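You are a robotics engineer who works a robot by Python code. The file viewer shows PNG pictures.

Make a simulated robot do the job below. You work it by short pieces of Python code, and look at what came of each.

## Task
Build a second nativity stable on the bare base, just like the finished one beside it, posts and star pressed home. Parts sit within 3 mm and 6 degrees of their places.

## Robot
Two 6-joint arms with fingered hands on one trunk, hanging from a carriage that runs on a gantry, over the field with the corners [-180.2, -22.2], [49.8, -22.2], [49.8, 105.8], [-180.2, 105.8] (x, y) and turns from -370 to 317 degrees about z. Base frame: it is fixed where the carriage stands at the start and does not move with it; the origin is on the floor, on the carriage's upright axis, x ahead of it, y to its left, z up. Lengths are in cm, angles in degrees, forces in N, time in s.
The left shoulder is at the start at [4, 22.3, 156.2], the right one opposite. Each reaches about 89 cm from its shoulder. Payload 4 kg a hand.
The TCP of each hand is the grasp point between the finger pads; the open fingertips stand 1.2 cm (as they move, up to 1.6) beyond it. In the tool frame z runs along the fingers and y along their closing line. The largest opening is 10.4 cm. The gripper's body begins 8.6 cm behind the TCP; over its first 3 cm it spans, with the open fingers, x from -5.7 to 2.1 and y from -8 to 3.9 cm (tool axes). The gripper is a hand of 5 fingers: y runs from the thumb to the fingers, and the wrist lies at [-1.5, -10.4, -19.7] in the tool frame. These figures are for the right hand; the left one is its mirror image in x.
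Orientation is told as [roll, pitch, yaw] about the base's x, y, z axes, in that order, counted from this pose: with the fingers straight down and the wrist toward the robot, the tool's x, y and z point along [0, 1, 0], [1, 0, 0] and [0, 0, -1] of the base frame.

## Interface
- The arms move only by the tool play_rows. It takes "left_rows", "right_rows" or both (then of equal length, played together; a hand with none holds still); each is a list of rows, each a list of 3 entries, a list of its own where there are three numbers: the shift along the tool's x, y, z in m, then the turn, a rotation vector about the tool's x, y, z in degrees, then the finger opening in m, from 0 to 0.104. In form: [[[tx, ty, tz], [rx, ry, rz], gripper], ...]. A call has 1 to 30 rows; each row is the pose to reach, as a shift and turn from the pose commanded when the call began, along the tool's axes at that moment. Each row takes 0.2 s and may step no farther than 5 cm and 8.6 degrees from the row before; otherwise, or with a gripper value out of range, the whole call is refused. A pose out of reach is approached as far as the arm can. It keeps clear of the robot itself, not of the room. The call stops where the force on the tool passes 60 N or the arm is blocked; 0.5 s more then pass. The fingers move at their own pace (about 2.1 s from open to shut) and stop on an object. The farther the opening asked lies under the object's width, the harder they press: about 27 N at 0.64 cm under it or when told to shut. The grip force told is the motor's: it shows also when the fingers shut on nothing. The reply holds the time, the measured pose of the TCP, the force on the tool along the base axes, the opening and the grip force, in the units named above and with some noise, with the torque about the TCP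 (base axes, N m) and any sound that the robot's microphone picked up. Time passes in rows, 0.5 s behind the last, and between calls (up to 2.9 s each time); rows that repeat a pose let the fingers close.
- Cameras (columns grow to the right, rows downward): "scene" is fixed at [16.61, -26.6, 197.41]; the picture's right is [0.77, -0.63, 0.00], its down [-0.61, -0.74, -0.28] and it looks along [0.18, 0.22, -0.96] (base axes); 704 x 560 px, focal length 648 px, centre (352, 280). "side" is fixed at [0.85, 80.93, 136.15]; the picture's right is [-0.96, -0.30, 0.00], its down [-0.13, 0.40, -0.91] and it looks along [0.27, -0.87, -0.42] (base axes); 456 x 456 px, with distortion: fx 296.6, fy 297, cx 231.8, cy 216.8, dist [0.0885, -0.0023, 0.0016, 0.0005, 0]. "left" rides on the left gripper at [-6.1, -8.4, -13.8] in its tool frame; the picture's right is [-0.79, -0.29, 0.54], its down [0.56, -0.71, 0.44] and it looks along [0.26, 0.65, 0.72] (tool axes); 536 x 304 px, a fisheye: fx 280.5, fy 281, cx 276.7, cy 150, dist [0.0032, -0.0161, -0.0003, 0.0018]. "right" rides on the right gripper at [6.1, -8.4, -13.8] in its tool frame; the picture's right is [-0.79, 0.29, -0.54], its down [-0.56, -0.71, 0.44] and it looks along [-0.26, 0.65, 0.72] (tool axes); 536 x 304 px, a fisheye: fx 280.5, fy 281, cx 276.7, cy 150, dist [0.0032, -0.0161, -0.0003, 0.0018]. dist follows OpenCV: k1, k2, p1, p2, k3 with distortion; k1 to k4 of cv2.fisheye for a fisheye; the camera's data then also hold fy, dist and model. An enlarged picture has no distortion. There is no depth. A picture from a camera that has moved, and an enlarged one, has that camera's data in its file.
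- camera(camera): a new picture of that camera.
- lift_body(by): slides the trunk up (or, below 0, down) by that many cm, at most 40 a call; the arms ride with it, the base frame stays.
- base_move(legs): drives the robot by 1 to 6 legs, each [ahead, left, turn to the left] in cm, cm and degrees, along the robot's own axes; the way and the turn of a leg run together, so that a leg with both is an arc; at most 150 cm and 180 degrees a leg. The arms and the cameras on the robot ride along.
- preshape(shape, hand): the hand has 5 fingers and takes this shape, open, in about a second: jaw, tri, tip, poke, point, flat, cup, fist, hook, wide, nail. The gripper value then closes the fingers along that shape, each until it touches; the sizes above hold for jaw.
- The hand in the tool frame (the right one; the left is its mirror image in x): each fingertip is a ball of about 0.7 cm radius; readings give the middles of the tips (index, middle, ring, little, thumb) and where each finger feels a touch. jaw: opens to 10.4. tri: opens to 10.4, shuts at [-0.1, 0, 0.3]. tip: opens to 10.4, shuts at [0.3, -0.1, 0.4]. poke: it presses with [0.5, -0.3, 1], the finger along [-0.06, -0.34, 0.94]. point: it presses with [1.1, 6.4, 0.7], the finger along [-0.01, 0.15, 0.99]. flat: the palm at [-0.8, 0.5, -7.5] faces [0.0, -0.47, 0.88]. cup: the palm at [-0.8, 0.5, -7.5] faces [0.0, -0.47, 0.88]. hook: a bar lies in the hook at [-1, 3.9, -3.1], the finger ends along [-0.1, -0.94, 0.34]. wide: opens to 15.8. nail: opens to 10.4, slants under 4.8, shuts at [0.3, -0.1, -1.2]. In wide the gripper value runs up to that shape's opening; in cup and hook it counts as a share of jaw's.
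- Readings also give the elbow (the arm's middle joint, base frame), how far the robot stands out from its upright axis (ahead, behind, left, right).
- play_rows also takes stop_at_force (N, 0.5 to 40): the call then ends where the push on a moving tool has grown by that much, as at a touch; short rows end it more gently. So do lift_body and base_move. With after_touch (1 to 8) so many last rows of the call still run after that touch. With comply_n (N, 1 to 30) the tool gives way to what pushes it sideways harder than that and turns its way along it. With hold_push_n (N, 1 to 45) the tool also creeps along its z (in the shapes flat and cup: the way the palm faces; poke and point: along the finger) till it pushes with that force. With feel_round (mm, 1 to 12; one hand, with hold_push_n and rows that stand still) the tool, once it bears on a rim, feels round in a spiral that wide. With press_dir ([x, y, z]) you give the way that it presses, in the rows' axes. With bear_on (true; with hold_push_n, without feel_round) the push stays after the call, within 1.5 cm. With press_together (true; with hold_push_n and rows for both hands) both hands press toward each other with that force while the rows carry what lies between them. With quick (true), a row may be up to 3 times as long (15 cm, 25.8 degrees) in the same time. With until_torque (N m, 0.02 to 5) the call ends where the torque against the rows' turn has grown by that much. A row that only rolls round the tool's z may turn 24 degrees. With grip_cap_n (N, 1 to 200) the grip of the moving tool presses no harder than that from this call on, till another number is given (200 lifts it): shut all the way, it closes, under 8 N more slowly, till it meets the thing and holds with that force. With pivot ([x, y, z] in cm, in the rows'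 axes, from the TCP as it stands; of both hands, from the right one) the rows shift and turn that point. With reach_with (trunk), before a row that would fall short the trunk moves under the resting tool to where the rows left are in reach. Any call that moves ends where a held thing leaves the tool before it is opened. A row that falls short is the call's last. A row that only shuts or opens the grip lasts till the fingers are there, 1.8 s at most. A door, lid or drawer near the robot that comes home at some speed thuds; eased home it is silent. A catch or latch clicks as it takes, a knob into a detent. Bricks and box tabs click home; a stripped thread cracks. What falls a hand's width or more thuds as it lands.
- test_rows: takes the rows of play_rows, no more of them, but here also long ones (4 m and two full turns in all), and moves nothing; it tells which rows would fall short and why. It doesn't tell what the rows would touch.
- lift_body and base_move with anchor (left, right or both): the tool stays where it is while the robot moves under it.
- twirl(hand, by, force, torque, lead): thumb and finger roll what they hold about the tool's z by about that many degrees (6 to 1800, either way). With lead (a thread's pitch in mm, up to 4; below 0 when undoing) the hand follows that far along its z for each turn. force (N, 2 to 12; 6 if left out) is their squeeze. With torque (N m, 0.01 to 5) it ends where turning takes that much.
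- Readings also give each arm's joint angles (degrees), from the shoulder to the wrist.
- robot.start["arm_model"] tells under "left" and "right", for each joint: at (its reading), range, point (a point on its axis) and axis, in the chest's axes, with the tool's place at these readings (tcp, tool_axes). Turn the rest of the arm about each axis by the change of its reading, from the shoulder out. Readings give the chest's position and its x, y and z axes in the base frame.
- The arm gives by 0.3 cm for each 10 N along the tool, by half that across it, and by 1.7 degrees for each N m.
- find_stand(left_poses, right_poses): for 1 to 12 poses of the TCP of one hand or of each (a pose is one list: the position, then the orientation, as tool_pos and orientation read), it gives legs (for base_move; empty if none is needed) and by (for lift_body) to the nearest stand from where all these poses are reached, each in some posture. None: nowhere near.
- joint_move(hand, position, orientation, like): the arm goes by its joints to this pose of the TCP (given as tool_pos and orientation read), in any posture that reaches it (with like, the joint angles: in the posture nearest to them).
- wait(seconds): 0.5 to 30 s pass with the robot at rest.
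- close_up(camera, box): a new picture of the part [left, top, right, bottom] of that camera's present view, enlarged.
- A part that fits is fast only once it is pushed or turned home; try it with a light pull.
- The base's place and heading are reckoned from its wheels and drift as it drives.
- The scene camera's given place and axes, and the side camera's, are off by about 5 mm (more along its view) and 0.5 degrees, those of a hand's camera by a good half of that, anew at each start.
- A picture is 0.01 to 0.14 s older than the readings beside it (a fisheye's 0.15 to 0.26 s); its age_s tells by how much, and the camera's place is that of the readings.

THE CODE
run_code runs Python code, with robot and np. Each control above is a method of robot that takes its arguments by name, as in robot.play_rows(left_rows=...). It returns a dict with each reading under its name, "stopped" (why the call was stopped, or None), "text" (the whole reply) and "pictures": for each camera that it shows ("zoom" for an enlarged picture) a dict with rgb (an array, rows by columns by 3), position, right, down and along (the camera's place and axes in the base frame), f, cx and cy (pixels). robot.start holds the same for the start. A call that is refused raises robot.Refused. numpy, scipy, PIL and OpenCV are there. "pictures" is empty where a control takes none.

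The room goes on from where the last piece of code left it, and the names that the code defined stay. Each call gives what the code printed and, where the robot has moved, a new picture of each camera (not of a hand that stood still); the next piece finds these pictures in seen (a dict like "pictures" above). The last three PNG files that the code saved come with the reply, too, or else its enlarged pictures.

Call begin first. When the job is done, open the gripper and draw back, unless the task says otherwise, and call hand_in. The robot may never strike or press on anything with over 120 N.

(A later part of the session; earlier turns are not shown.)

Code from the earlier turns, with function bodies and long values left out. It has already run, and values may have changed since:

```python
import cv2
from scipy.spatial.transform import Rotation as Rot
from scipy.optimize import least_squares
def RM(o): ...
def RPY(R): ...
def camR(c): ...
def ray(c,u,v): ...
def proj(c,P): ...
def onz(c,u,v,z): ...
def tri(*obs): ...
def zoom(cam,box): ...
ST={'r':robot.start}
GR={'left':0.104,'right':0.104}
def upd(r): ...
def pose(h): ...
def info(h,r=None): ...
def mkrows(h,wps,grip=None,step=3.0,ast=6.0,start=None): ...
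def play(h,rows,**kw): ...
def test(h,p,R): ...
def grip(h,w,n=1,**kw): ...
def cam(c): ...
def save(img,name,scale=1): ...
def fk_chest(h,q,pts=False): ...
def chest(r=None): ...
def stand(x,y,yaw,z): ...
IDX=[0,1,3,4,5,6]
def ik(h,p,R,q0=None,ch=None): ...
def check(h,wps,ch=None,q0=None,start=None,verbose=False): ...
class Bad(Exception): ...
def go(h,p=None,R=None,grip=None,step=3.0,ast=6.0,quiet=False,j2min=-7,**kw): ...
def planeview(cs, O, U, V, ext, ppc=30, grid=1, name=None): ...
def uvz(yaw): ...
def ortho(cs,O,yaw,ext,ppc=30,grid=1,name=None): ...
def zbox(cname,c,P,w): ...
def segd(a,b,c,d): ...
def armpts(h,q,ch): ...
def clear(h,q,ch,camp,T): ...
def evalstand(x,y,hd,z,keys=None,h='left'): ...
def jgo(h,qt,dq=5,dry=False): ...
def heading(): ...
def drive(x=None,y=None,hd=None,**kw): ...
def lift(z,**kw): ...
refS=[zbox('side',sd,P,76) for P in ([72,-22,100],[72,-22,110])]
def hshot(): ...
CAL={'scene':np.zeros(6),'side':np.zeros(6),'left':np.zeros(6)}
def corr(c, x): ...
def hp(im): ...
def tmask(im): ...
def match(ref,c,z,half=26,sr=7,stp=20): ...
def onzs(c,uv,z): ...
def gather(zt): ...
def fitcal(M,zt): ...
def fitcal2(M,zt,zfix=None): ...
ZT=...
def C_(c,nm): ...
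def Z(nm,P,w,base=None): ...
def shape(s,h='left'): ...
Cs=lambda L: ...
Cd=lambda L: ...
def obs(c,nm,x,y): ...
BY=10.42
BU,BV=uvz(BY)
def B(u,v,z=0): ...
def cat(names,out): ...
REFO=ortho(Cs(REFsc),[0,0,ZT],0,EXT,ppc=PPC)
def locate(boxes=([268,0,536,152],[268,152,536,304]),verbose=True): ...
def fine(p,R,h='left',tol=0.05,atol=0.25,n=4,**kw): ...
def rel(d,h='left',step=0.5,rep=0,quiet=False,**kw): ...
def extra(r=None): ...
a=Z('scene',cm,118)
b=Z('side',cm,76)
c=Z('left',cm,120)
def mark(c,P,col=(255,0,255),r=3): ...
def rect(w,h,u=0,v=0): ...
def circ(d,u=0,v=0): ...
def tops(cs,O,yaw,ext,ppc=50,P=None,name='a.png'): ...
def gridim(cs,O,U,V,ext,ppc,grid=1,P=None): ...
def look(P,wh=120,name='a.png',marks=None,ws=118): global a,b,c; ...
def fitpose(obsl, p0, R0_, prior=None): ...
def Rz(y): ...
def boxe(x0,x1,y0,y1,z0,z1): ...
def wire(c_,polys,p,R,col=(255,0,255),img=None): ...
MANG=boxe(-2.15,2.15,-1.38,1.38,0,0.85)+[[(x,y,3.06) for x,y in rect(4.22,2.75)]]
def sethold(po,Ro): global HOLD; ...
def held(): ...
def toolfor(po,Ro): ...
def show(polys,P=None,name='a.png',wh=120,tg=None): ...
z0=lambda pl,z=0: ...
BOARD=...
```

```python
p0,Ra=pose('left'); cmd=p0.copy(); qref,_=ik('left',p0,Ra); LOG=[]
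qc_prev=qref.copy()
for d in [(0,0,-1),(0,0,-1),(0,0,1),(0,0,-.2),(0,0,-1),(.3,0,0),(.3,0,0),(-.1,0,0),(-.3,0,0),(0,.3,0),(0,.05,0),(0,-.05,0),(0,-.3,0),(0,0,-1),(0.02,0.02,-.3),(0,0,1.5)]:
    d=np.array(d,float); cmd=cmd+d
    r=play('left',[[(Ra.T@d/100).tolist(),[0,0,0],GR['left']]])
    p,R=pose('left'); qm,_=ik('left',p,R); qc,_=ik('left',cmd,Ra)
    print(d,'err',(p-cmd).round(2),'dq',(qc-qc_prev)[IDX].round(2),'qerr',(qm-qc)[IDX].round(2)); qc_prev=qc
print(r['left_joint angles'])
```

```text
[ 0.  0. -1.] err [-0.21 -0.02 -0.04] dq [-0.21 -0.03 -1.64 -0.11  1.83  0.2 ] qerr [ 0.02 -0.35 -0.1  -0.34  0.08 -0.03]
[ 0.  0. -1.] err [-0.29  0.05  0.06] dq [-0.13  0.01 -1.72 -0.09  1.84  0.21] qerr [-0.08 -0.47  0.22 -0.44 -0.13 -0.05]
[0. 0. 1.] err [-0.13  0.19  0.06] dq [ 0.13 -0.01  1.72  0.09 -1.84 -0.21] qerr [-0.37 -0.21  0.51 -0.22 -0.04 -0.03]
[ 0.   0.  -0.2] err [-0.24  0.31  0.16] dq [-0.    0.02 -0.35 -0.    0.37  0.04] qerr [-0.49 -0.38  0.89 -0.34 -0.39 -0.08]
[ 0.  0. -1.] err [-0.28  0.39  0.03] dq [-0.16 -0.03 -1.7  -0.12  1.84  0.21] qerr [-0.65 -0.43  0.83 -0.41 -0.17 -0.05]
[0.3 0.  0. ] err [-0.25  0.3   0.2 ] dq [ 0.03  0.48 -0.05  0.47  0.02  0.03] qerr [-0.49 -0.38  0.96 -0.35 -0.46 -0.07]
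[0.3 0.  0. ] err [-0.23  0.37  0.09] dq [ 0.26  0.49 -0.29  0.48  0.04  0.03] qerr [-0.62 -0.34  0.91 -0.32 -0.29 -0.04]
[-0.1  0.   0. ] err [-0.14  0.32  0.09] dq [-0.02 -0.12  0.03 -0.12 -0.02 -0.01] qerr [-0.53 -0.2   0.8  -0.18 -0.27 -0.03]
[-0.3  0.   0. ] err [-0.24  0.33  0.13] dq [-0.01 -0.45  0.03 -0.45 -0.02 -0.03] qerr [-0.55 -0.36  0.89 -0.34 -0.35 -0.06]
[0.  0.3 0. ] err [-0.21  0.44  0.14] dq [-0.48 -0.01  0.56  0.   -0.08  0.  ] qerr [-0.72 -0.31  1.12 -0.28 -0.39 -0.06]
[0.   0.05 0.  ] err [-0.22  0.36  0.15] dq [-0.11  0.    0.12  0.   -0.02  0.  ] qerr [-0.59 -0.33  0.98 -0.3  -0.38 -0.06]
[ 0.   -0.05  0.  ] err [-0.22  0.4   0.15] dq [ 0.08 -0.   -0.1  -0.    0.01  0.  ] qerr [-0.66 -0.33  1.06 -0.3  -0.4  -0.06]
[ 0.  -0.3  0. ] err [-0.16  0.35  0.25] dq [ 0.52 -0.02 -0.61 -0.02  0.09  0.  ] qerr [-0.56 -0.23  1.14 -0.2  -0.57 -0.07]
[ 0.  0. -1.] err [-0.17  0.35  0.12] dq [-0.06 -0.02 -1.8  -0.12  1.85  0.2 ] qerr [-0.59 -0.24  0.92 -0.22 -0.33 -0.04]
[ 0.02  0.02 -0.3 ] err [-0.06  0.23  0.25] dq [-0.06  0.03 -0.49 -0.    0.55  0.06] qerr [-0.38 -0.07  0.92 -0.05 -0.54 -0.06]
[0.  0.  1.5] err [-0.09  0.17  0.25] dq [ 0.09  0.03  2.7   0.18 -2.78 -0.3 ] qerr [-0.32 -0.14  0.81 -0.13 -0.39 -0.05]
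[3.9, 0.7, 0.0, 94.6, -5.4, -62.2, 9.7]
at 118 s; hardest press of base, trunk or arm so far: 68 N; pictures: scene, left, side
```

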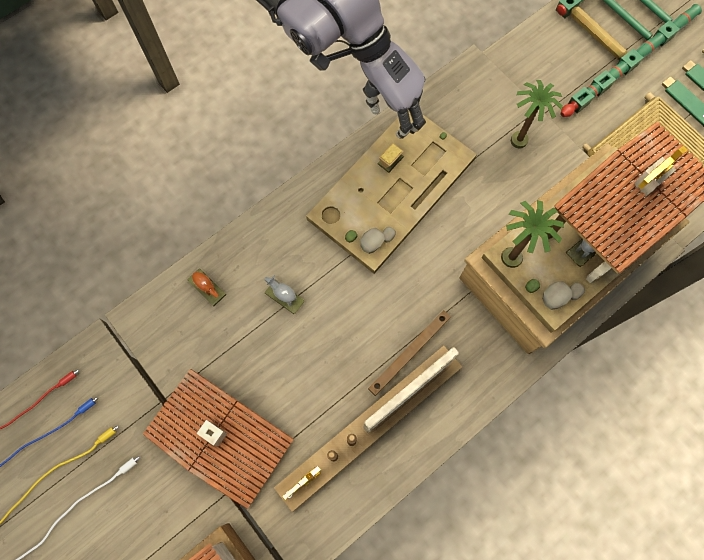

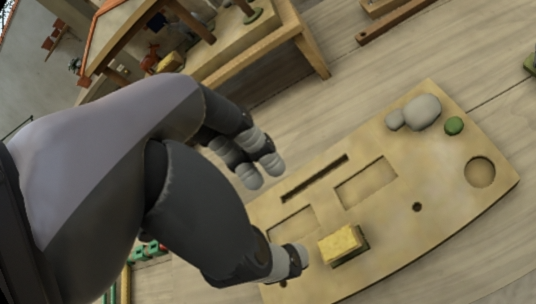

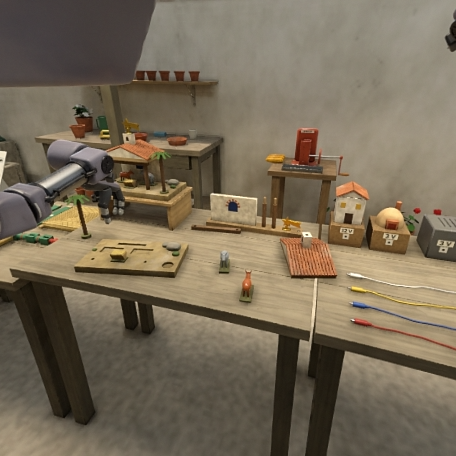

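```python
for s in [(-16,46,-88.4,150),(-20,44,-88.4,150),(-16,50,-88.4,146)]:
    ch=stand(*s); st=(np.array([s[0]+31,s[1]-49,100.]),RM([0,0,-80]))
    Q,e=check('left',[([26.8,4.6,97],[0,0,14.8]),([26.8,4.6,84],None)],ch=ch,start=st); print(s,Q[[0,3,5,-4,-1]].round(0),e)
zd=Z('scene',[26.7,5,82],118); zo=Z('scene',[16.7,15.7,82],118); zs=Z('side',[22,10,82],76)
cat([gridim(zd,[26.75,4.9,80.9],*uvz(104.8),[-5,6,-3,3],60,P=[rect(6.9,3.15)]),gridim(zs,[26.75,4.9,80.9],*uvz(104.8),[-5,6,-3,3],60,P=[rect(6.9,3.15)])],'a.png')
cat([gridim(zo,[16.68,15.72,80.9],*uvz(-83.5),[-5,6,-3,3],60,P=[rect(7.2,3.15)]),gridim(zs,[16.68,15.72,80.9],*uvz(-83.5),[-5,6,-3,3],60,P=[rect(7.2,3.15)])],'b.png')
cat([zs['rgb'],C_(refS[0],'side')['rgb']],'c.png')
```

```text
(-16, 46, -88.4, 150) [[  4.   1.   0.  95.  -5. -62.  10.]
 [  1.   0.   0.  95. -26. -70.  47.]
 [  3.   1.   0.  89. -34. -79.  70.]
 [ 10.   5.   0.  79. -31. -96. 101.]
 [ 16.   4.   0.  45. -34. -73. 116.]] 4.0784156705030503e-10
(-20, 44, -88.4, 150) [[  4.   1.   0.  95.  -5. -62.  10.]
 [  0.   3.   0.  96. -24. -70.  48.]
 [  1.   5.   0.  91. -30. -79.  70.]
 [  7.  11.   0.  82. -26. -96. 100.]
 [ 13.   8.   0.  48. -30. -72. 113.]] 2.1902651325682233e-10
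(-16, 50, -88.4, 146) [[   4.    1.    0.   95.   -5.  -62.   10.]
 [   5.   -0.    0.   98.  -26.  -76.   44.]
 [   8.    1.    0.   91.  -33.  -84.   67.]
 [  17.    5.    0.   77.  -32. -100.   98.]
 [  21.    4.    0.   46.  -34.  -78.  112.]] 5.983852111415903e-10
at 118 s; hardest press of base, trunk or arm so far: 68 N; pictures: a.png, b.png, c.png
```

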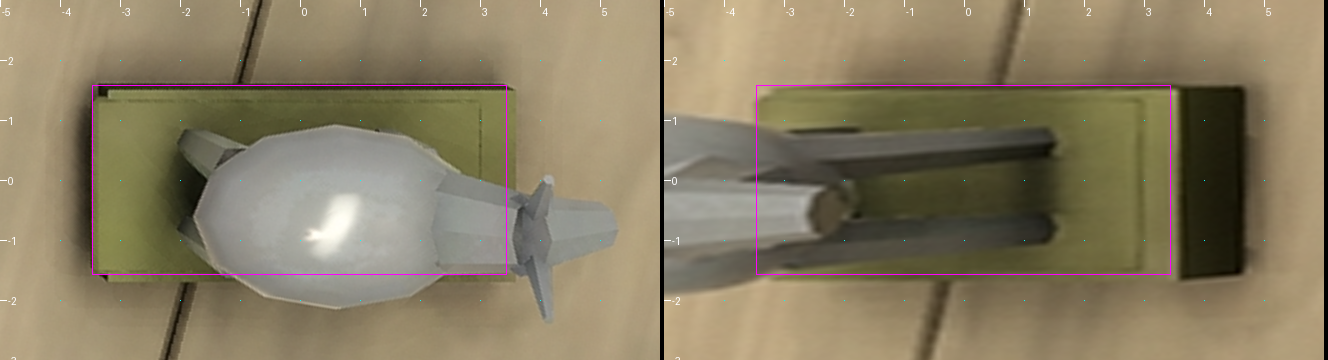

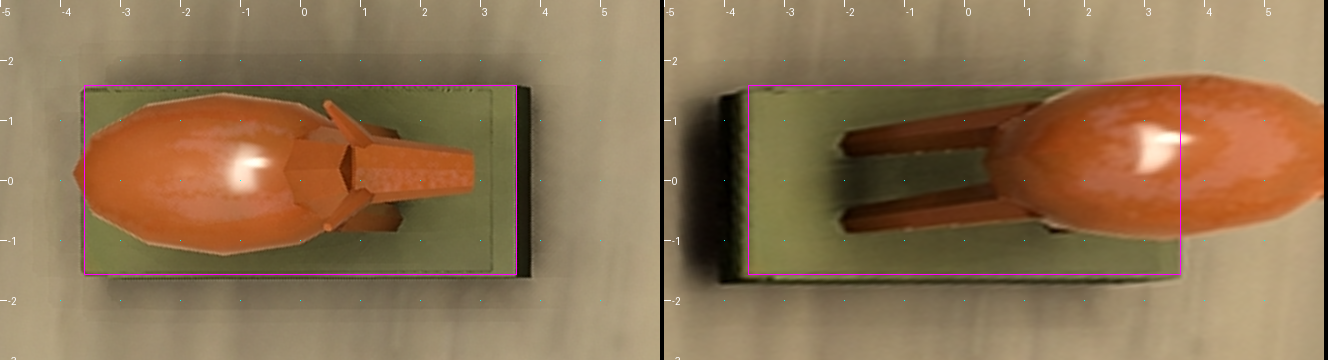

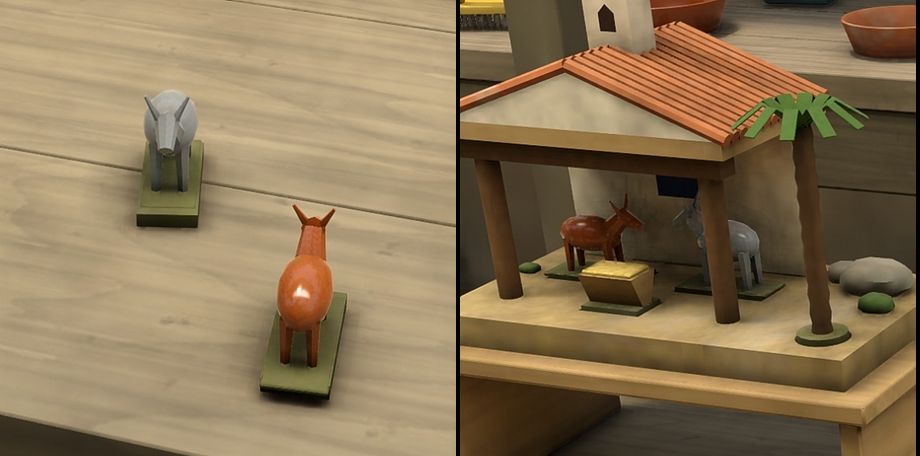

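```python
drive(-20,44)
DK=np.array([26.75,5.09,80.05]); DKy=104.8
gp=DK+uvz(DKy)[0]*-0.5+[0,0,4.35]; go_=[0,0,DKy-90]
grip('left',5.5)
go('left',gp+[0,0,13],go_,step=3,ast=5)
go('left',gp+[0,0,5.5],go_,step=2); extra()
ANI=boxe(-3.37,3.37,-1.57,1.57,0,0.85)
look(DK+[0,0,2],name=None,wh=140)
cat([wire(k,ANI,DK,Rz(DKy)) for k in(a,b,c)],'a.png')
```

```text
drive [-20.98, 43.67, -88.2] [-21.18, 43.43, 149.86] -88.25 [9.52, -6.32, 98.09] [0.4, 0.3, -79.6] None
left t 122.3 pos [9.45, -6.4, 98.15] ori [0.4, 0.3, -79.6] F [-0.1, 0.4, 0.2] T [0.01, 0.01, -0.01] w 5.33 g 0.1 stop: None
left t 126.5 pos [27.07, 4.71, 97.38] ori [-0.3, 0.2, 15.0] F [0.7, 1.1, -0.5] T [0.01, 0.02, 0.02] w 5.33 g 0.0 stop: None
left t 127.7 pos [26.57, 4.66, 89.9] ori [0.2, -0.2, 14.5] F [0.8, 0.2, 0.7] T [-0.03, -0.02, 0.01] w 5.33 g 0.2 stop: None
   | left_fingertips: [[-0.96, 3.59, 0.42], [1.02, 3.39, 0.33], [2.54, -0.72, -5.52], [4.2, -0.99, -6.28], [-0.02, -3.52, 0.33]]
at 128 s; hardest press of base, trunk or arm so far: 68 N; pictures: scene, right, left, side, a.png
```

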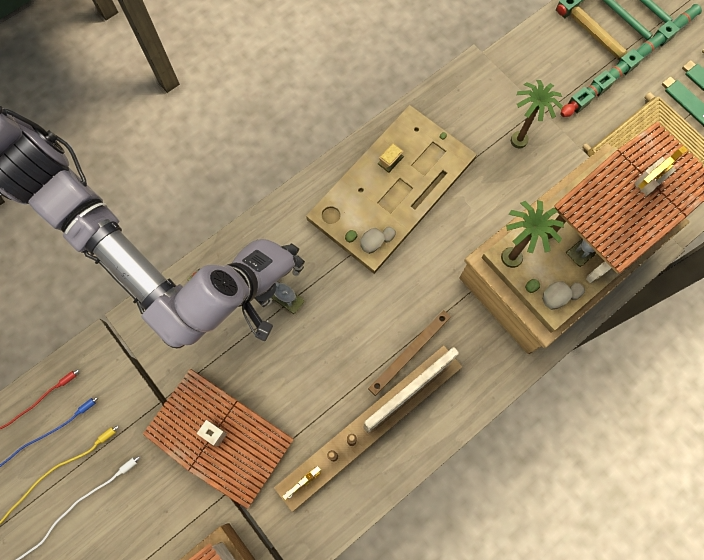

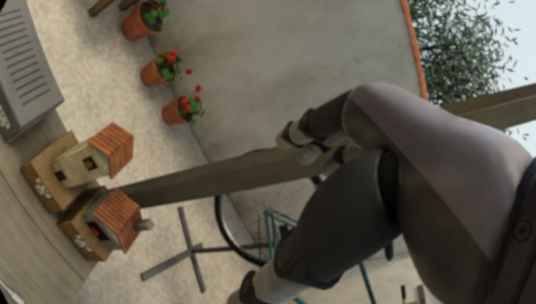

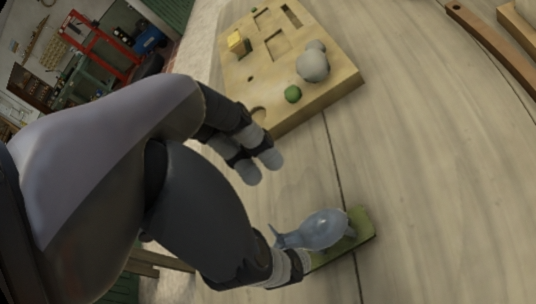

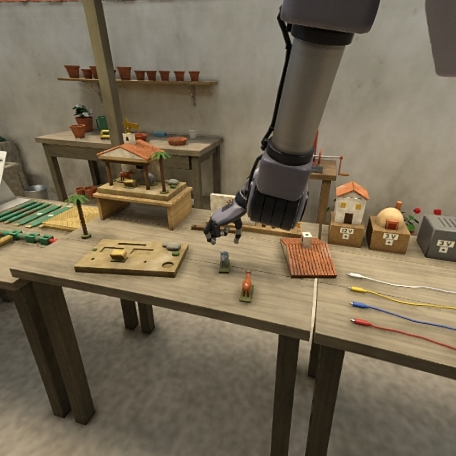

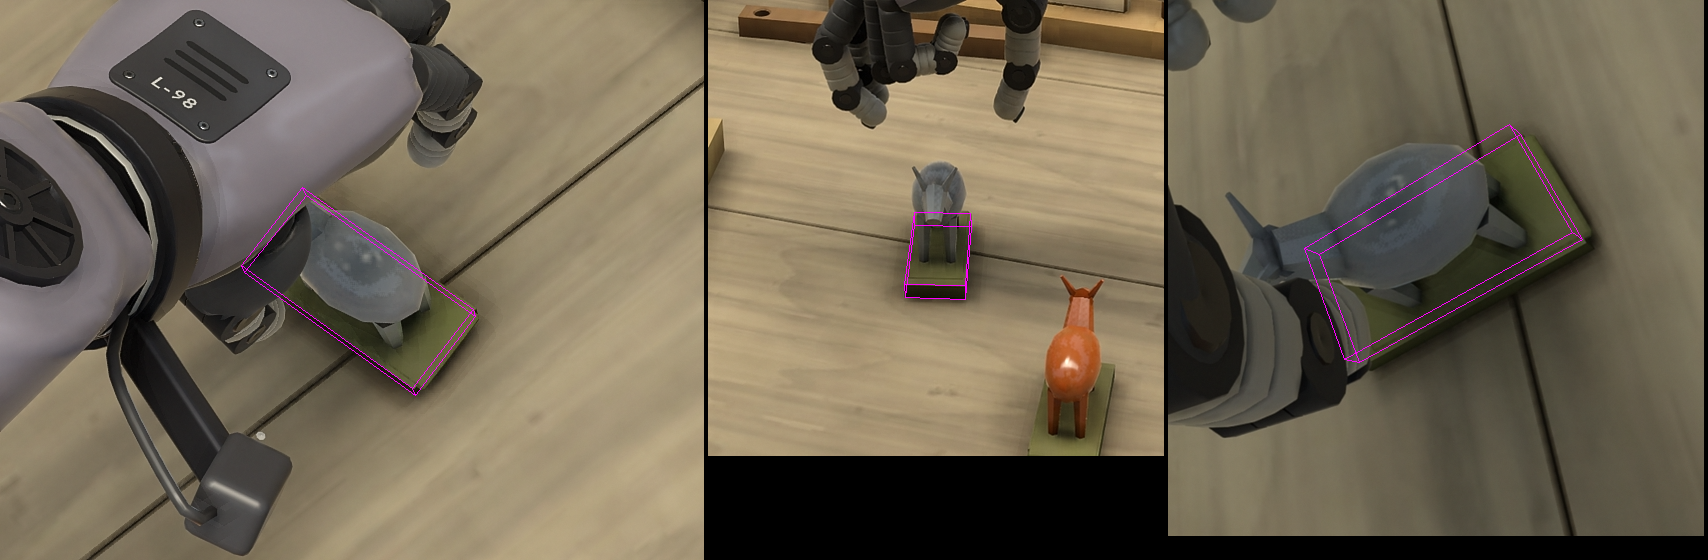

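```python
OFF={'t':np.zeros(3),'yaw':0.0,'p':np.zeros(3)}
def toW(P): return Rz(OFF['yaw'])@(np.array(P,float)-OFF['p'])+OFF['p']+OFF['t']
def pose(h):
    r=ST['r']; return toW(r[h+'_tool_pos']),Rz(OFF['yaw'])@RM(r[h+'_orientation'])
def chest(r=None):
    r=r or ST['r']; return toW(r['chest position']),Rz(OFF['yaw'])@np.array(r['chest axes'],float).T
def C_(c,nm):
    d=corr(c,CAL[nm])
    if nm=='left':
        d['position']=toW(d['position'])
        for k in('right','down','along'): d[k]=Rz(OFF['yaw'])@d[k]
    return d
def info(h,r=None):
    r=r or ST['r']; p,R=pose(h)
    print('t',r['time'],'pos',p.round(2),'ori',RPY(R).round(1),'F',r[h+'_wrist_force'],'T',r[h+'_torque'],'w',r[h+'_width'],'g',r[h+'_grip_force'],('STOP: '+r['stopped'][:90]) if r['stopped'] else '')
def reloc(**kw):
    x=locate(**kw)
    if x is None: return
    p=pose('left')[0]; pr=np.array(ST['r']['left_tool_pos'],float)
    OFF['yaw']+=x[2]; OFF['p']=pr; OFF['t']=p+[x[0],x[1],0]-pr; print('OFF',OFF['t'].round(2),round(OFF['yaw'],2))
reloc(); locate()
```

```text
locate n 160 true-reported dx,dy,dyaw,dz [ 0.17  0.13 -0.06  0.47] rms 0.010008732760347527
OFF [0.17 0.13 0.  ] -0.06
locate n 185 true-reported dx,dy,dyaw,dz [ 0.01  0.   -0.01  0.45] rms 0.010534043296282547
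at 128 s; hardest press of base, trunk or arm so far: 68 N; pictures: 312_zoom.png, 313_zoom.png, 314_zoom.png
```

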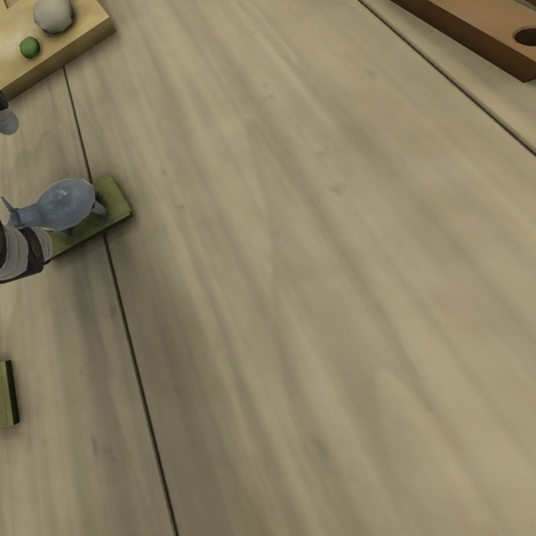

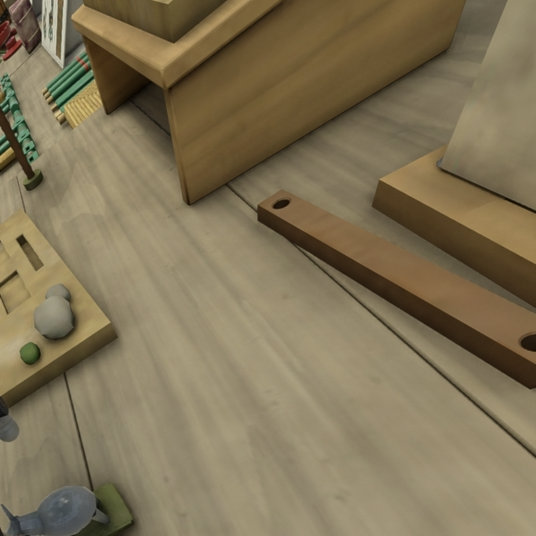

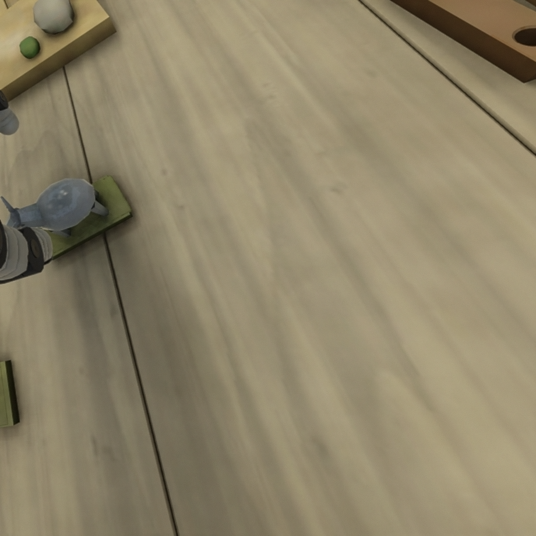

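```python
OFF={'t':np.zeros(3),'R':np.eye(3),'p':np.zeros(3)}
def toW(P): return OFF['R']@(np.array(P,float)-OFF['p'])+OFF['p']+OFF['t']
def pose(h):
    r=ST['r']
    if h=='right': return np.array(r[h+'_tool_pos'],float),RM(r[h+'_orientation'])
    return toW(r[h+'_tool_pos']),OFF['R']@RM(r[h+'_orientation'])
def chest(r=None):
    r=r or ST['r']; return np.array(r['chest position'],float),np.array(r['chest axes'],float).T
def C_(c,nm):
    d=corr(c,CAL[nm])
    if nm=='left':
        d['position']=toW(d['position'])
        for k in('right','down','along'): d[k]=OFF['R']@d[k]
    return d
def reloc(boxes=([268,0,536,152],[268,152,536,304]),apply=True):
    A=[];Dd=[];W=[]
    for bx in boxes:
        raw=zoom('left',bx); c=C_(raw,'left'); c0=corr(raw,CAL['left']); o=match(REFO,c,ZT,sr=10)
        for m in o:
            u,v=proj(c,m[1])[0]; A.append(m[0]); Dd.append(ray(c0,u,v)[1]); W.append(m[2])
    if len(A)<12: print('reloc: few',len(A)); return
    A=np.array(A);Dd=np.array(Dd);W=np.array(W); pr=np.array(ST['r']['left_tool_pos'],float); cp=c0['position']
    def res(x):
        R=Rot.from_rotvec(np.radians(x[3:])).as_matrix(); o=R@(cp-pr)+pr+x[:3]; d=Dd@R.T
        q=o+d*((ZT-o[2])/d[:,2:3]); r=((q-A)[:,:2]*W/0.03).ravel(); r=np.sign(r)*np.sqrt(2*(np.sqrt(1+r*r)-1))
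        return np.r_[r,x[:3]/0.4,x[3:]/0.4]
    s=least_squares(res,np.zeros(6)); x=s.x; sdv=np.sqrt(np.diag(np.linalg.inv(s.jac.T@s.jac)))
    print('reloc n',len(A),'true-rep',x.round(2),'sd',sdv.round(2),'med %.3f'%(np.median(np.abs(s.fun))*0.03))
    if apply: OFF.update(t=x[:3],R=Rot.from_rotvec(np.radians(x[3:])).as_matrix(),p=pr)
    return x
reloc(); print(ST['r']['left_joint angles'],ST['r']['chest position'])
a_,A_=fk_chest('left',ST['r']['left_joint angles']); c_,Cc=chest(); print(Cc@a_+c_,RPY(Cc@A_),ST['r']['left_tool_pos'])
look(DK+[0,0,5],name=None,wh=140)
p,R=pose('left'); tips=np.array(ST['r']['left_fingertips'])@R.T+p
cat([mark({**k,'rgb':wire(k,ANI,DK,Rz(DKy))},tips) for k in(a,b,c)],'a.png')
```

```text
reloc n 160 true-rep [ 0.19  0.09  0.54  0.16  0.15 -0.06] sd [0.01 0.01 0.01 0.06 0.04 0.01] med 0.007
[7.4, 10.3, 0.0, 67.7, -26.4, -83.7, 105.5] [-21.22, 43.41, 149.86]
[26.66  4.76 89.98] [ 0.18 -0.2  14.39] [26.57, 4.66, 89.9]
at 128 s; hardest press of base, trunk or arm so far: 68 N; pictures: a.png
```

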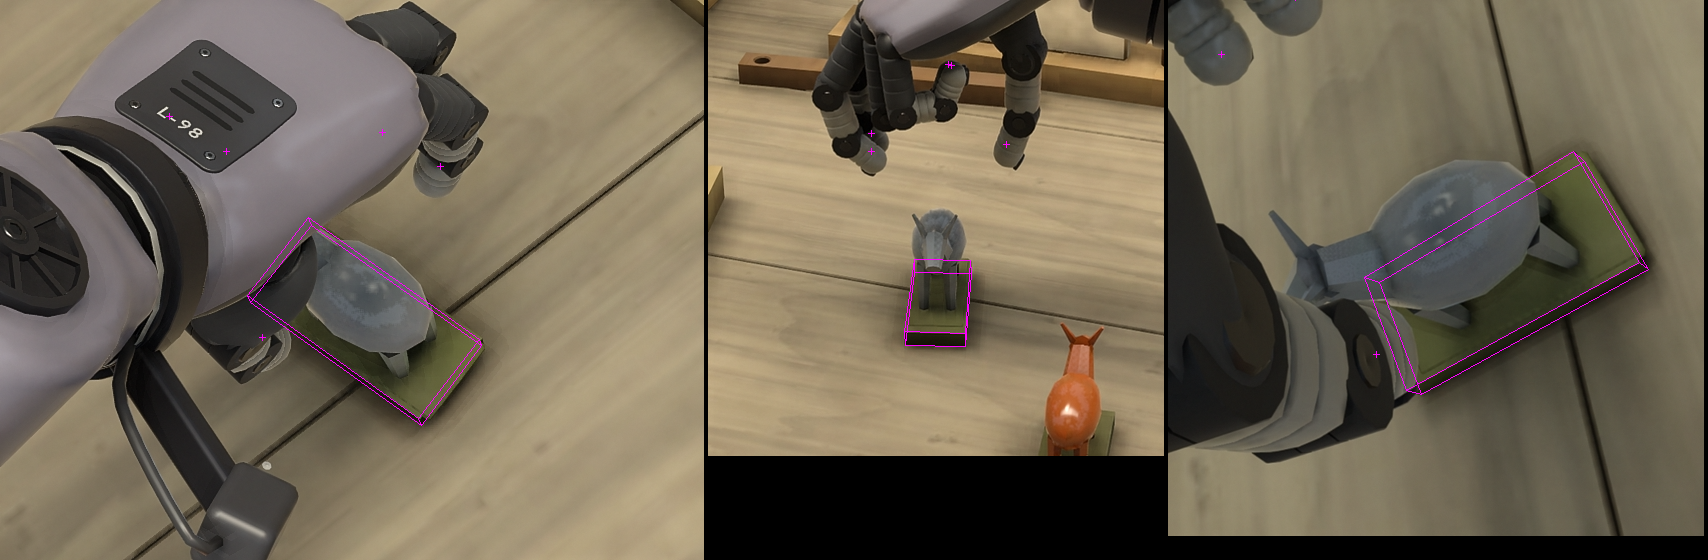

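```python
def settle(s=0.5): return upd(robot.wait(seconds=s))
OFF.update(t=np.zeros(3),R=np.eye(3))
settle(); reloc(apply=False); info('left')
look(DK+[0,0,5],name=None,wh=140)
p,R=pose('left'); tips=np.array(ST['r']['left_fingertips'])@R.T+p
cat([mark({**k,'rgb':wire(k,ANI,DK,Rz(DKy))},tips) for k in(a,b,c)],'a.png')
```

```text
reloc n 211 true-rep [ 0.09  0.02  0.04  0.06  0.12 -0.13] sd [0.01 0.01 0.01 0.05 0.01 0.01] med 0.005
t 128.2 pos [26.59  4.7  89.92] ori [ 0.2 -0.2 14.5] F [0.3, 1.0, -0.7] T [-0.05, -0.02, -0.02] w 5.33 g 0.0
at 128 s; hardest press of base, trunk or arm so far: 68 N; pictures: scene, side, a.png
```

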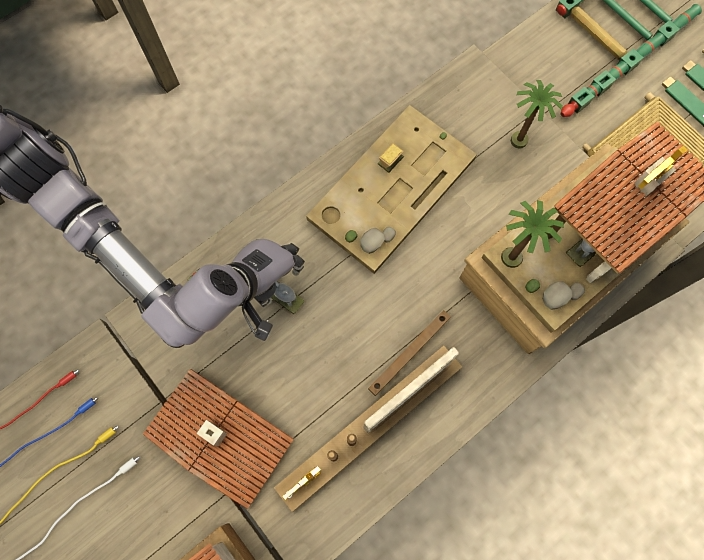

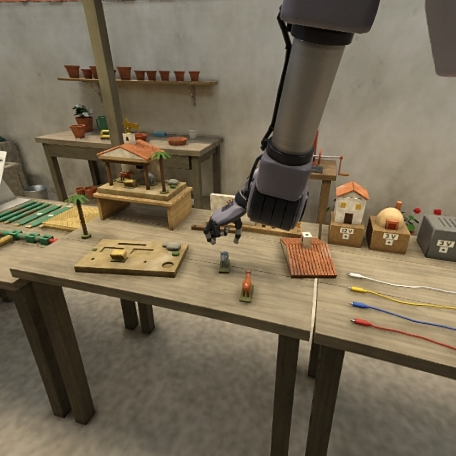

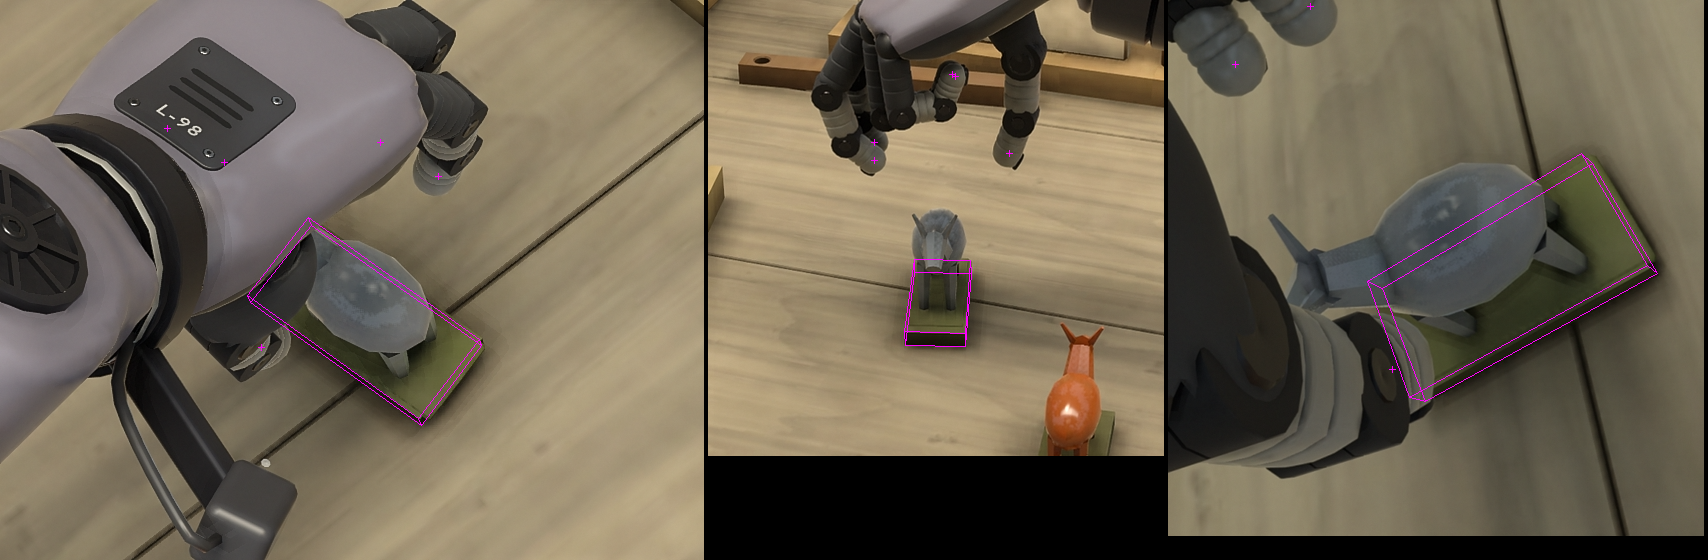

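```python
def look(P,wh=120,name='a.png',marks=None,ws=118,wait=True):
    global a,b,c
    if wait: settle()
    a=Z('scene',P,ws); b=Z('side',P,76); c=Z('left',P,wh)
    if name: cat([mark(k,marks) if marks is not None else k['rgb'] for k in(a,b,c)],name)
    return a,b,c
def fine(p,R,h='left',tol=0.08,atol=0.4,n=4,quiet=False,**kw):
    R=RM(R) if np.shape(R)==(3,) else R; p=np.array(p,float)
    for i in range(n):
        p0,Ra=pose(h); e=np.linalg.norm(p-p0); an=np.degrees(Rot.from_matrix(Ra.T@R).magnitude())
        if e<tol and an<atol: break
        assert e<2 and an<7
        r=play(h,mkrows(h,[(p,R if an>atol else Ra)],ast=8),**kw)
        if r['stopped']: break
    if not quiet: info(h)
go('left',gp+[0,0,1],go_,step=1.5,stop_at_force=4)
fine(gp,go_); extra()
grip('left',0,n=2,grip_cap_n=10); extra()
p,R=pose('left'); sethold(DK,Rz(DKy))
rel([0,0,2.5],step=0.8); extra()
show(ANI,wh=170)
```

```text
t 130.5 pos [26.92  4.61 85.47] ori [ 0.1 -0.1 14.9] F [-0.6, 0.5, 0.2] T [0.02, -0.01, -0.03] w 5.33 g 0.0 
t 132.6 pos [26.96  4.67 84.46] ori [-0.1  0.2 14.8] F [0.3, -0.9, 2.8] T [0.11, 0.01, -0.03] w 5.45 g 0.0 
   | left_fingertips: [[-0.96, 3.59, 0.42], [1.02, 3.39, 0.33], [2.6, -0.72, -5.51], [4.2, -0.99, -6.28], [-0.02, -3.52, 0.33]] | left_touch: [-, -, [2.85, 1.1, -2.89], -, -]
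t 134.7 pos [26.73  4.58 84.3 ] ori [-0.2  0.2 14.9] F [-0.7, -1.1, 2.2] T [-0.07, -0.03, 0.06] w 2.06 g 9.3 
   | left_mean force: [0.78, -0.6, 2.77] | left_fingertips: [[-0.65, 1.74, 0.36], [0.99, 1.66, 0.38], [2.58, -0.67, -5.91], [4.19, -0.95, -6.51], [0.02, -1.95, 0.33]] | left_touch: [[-0.59, 1.19, 0.39], [0.8, 1.26, 0.16], -, -, [0.21, -1.52, 0.39]]
hold [0.5  0.17 4.25]
t 135.8 pos [26.62  4.68 86.99] ori [-0.1  0.2 15. ] F [0.2, 0.1, 0.1] T [0.01, 0.02, -0.01] w 2.13 g 9.2 
   | left_fingertips: [[-0.68, 1.55, 0.38], [0.99, 1.66, 0.38], [2.74, -0.41, -6.5], [4.34, -0.71, -7.0], [0.01, -1.98, 0.27]] | left_touch: [[-0.47, 1.21, 0.51], [0.99, 1.28, 0.17], -, -, [0.24, -1.48, 0.31]]
held at [-33.93  -2.44   0.52] [ 0.  -0.1 94.5]
at 136 s; hardest press of base, trunk or arm so far: 68 N; pictures: scene, left, side, a.png
```

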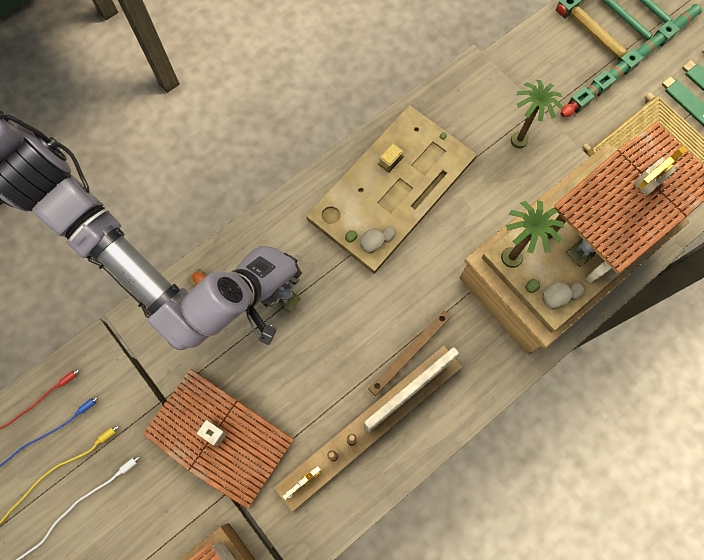

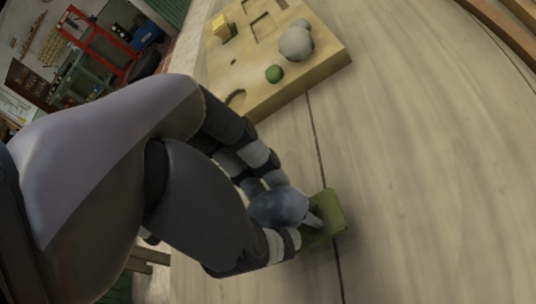

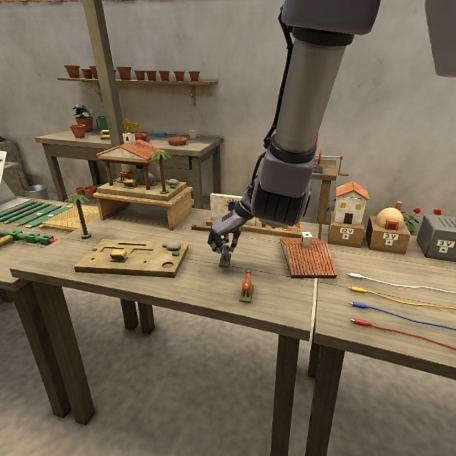

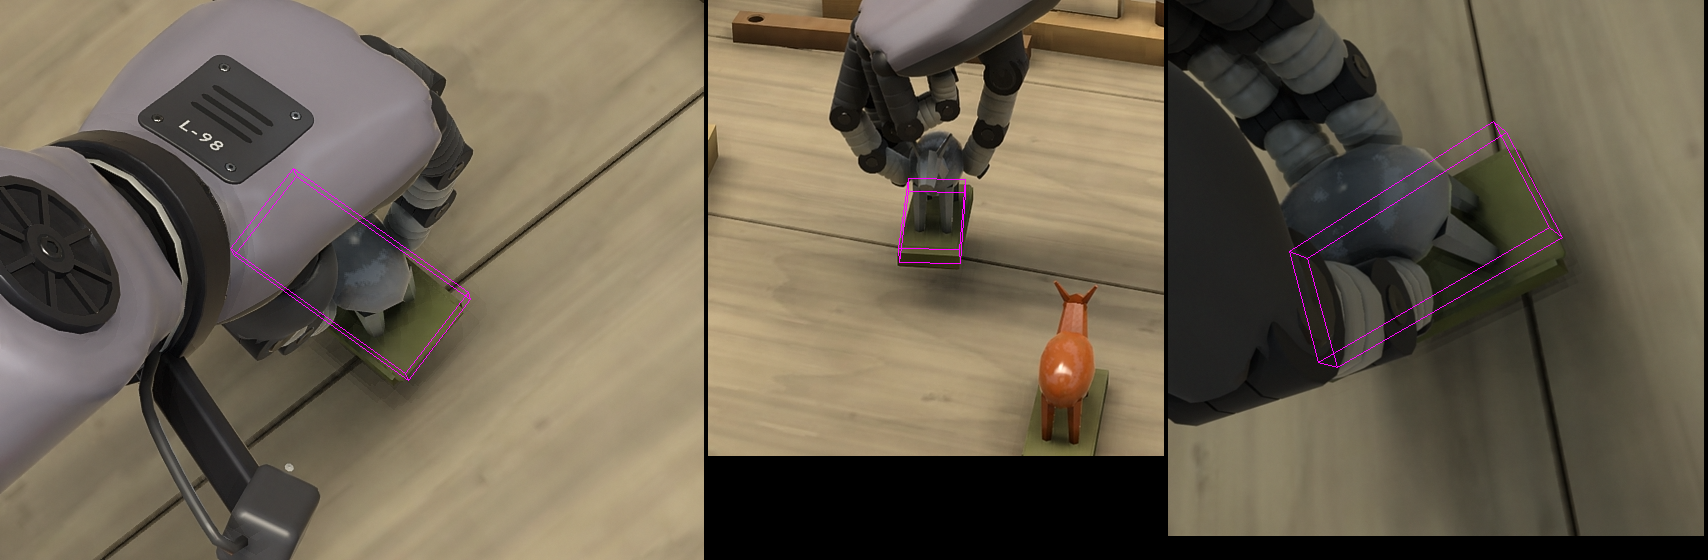

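```python
go('left',[26,4,98],None,step=2)
go('left',[12,-5,100],[0,0,-79.6],step=2,ast=4); extra()
drive(25,58)
tgt=B(-5.19,-5.79,-0.55)
pt,Rt=toolfor(tgt+[0,0,7],Rz(BY)); go('left',pt,Rt,step=2,ast=4)
pt,Rt=toolfor(tgt+[0,0,2.5],Rz(BY)); go('left',pt,Rt,step=1.5); extra()
show(ANI,wh=170,tg=BOARD)
def crops(P,name='b.png',w=280,k=2,ims=None):
    out=[]
    for i,cc in enumerate((a,b,c)):
        im=cc['rgb'] if ims is None else ims[i]; ww=[w,int(w*0.62),int(w*1.25)][i]
        u,v=proj(cc,P)[0]; H,W=im.shape[:2]; x=int(np.clip(u-ww/2,0,W-ww)); y=int(np.clip(v-ww/2,0,H-ww)); s=w*k/ww
        out.append(cv2.resize(np.ascontiguousarray(im[y:y+ww,x:x+ww]),(w*k,w*k),interpolation=cv2.INTER_CUBIC))
        d=dict(cc); d['f']=cc['f']*s; d['cx']=(cc['cx']-x+.5)*s-.5+i*(w*k+4); d['cy']=(cc['cy']-y+.5)*s-.5; CR[i]=d
    cat(out,name)
CR=[None]*3
crops(held()[0]+[0,0,1])
```

```text
t 138.0 pos [26.02  3.73 97.84] ori [ 0.   0.2 15. ] F [0.4, 0.2, -0.5] T [-0.01, -0.03, 0.0] w 2.15 g 9.7 
t 143.3 pos [ 12.02  -4.91 100.09] ori [  0.2   0.1 -79.7] F [-0.3, 0.1, -0.2] T [0.02, 0.04, 0.01] w 2.02 g 9.8 
   | left_fingertips: [[-0.68, 1.55, 0.38], [0.99, 1.66, 0.38], [2.67, -0.39, -6.58], [4.36, -0.72, -7.15], [0.0, -2.05, 0.34]] | left_touch: [[-0.53, 1.1, 0.47], [0.78, 1.23, 0.11], -, -, [0.21, -1.5, 0.42]]
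drive [25.33, 58.11, -88.2] [25.16, 57.99, 149.81] -88.17 [58.37, 9.89, 100.01] [0.0, 0.1, -79.6] None
t 147.6 pos [55.22  7.46 93.01] ori [  0.    0.2 -79.6] F [0.1, -0.7, -0.7] T [0.0, 0.0, -0.04] w 2.02 g 9.5 
t 148.9 pos [55.13  6.77 88.57] ori [ -0.3  -0.1 -79.2] F [0.5, 0.0, -0.3] T [-0.01, -0.01, 0.03] w 1.92 g 10.3 
   | left_fingertips: [[-0.68, 1.55, 0.38], [0.99, 1.66, 0.38], [2.67, -0.39, -6.58], [4.36, -0.72, -7.15], [0.16, -2.11, 0.31]] | left_touch: [[-0.48, 1.05, 0.43], [0.94, 1.25, 0.28], -, -, [0.29, -1.51, 0.39]]
held at [-5.14 -6.21  2.1 ] [-0.3  0.1  0.3]
at 149 s; hardest press of base, trunk or arm so far: 68 N; pictures: scene, right, left, side, a.png, b.png
```

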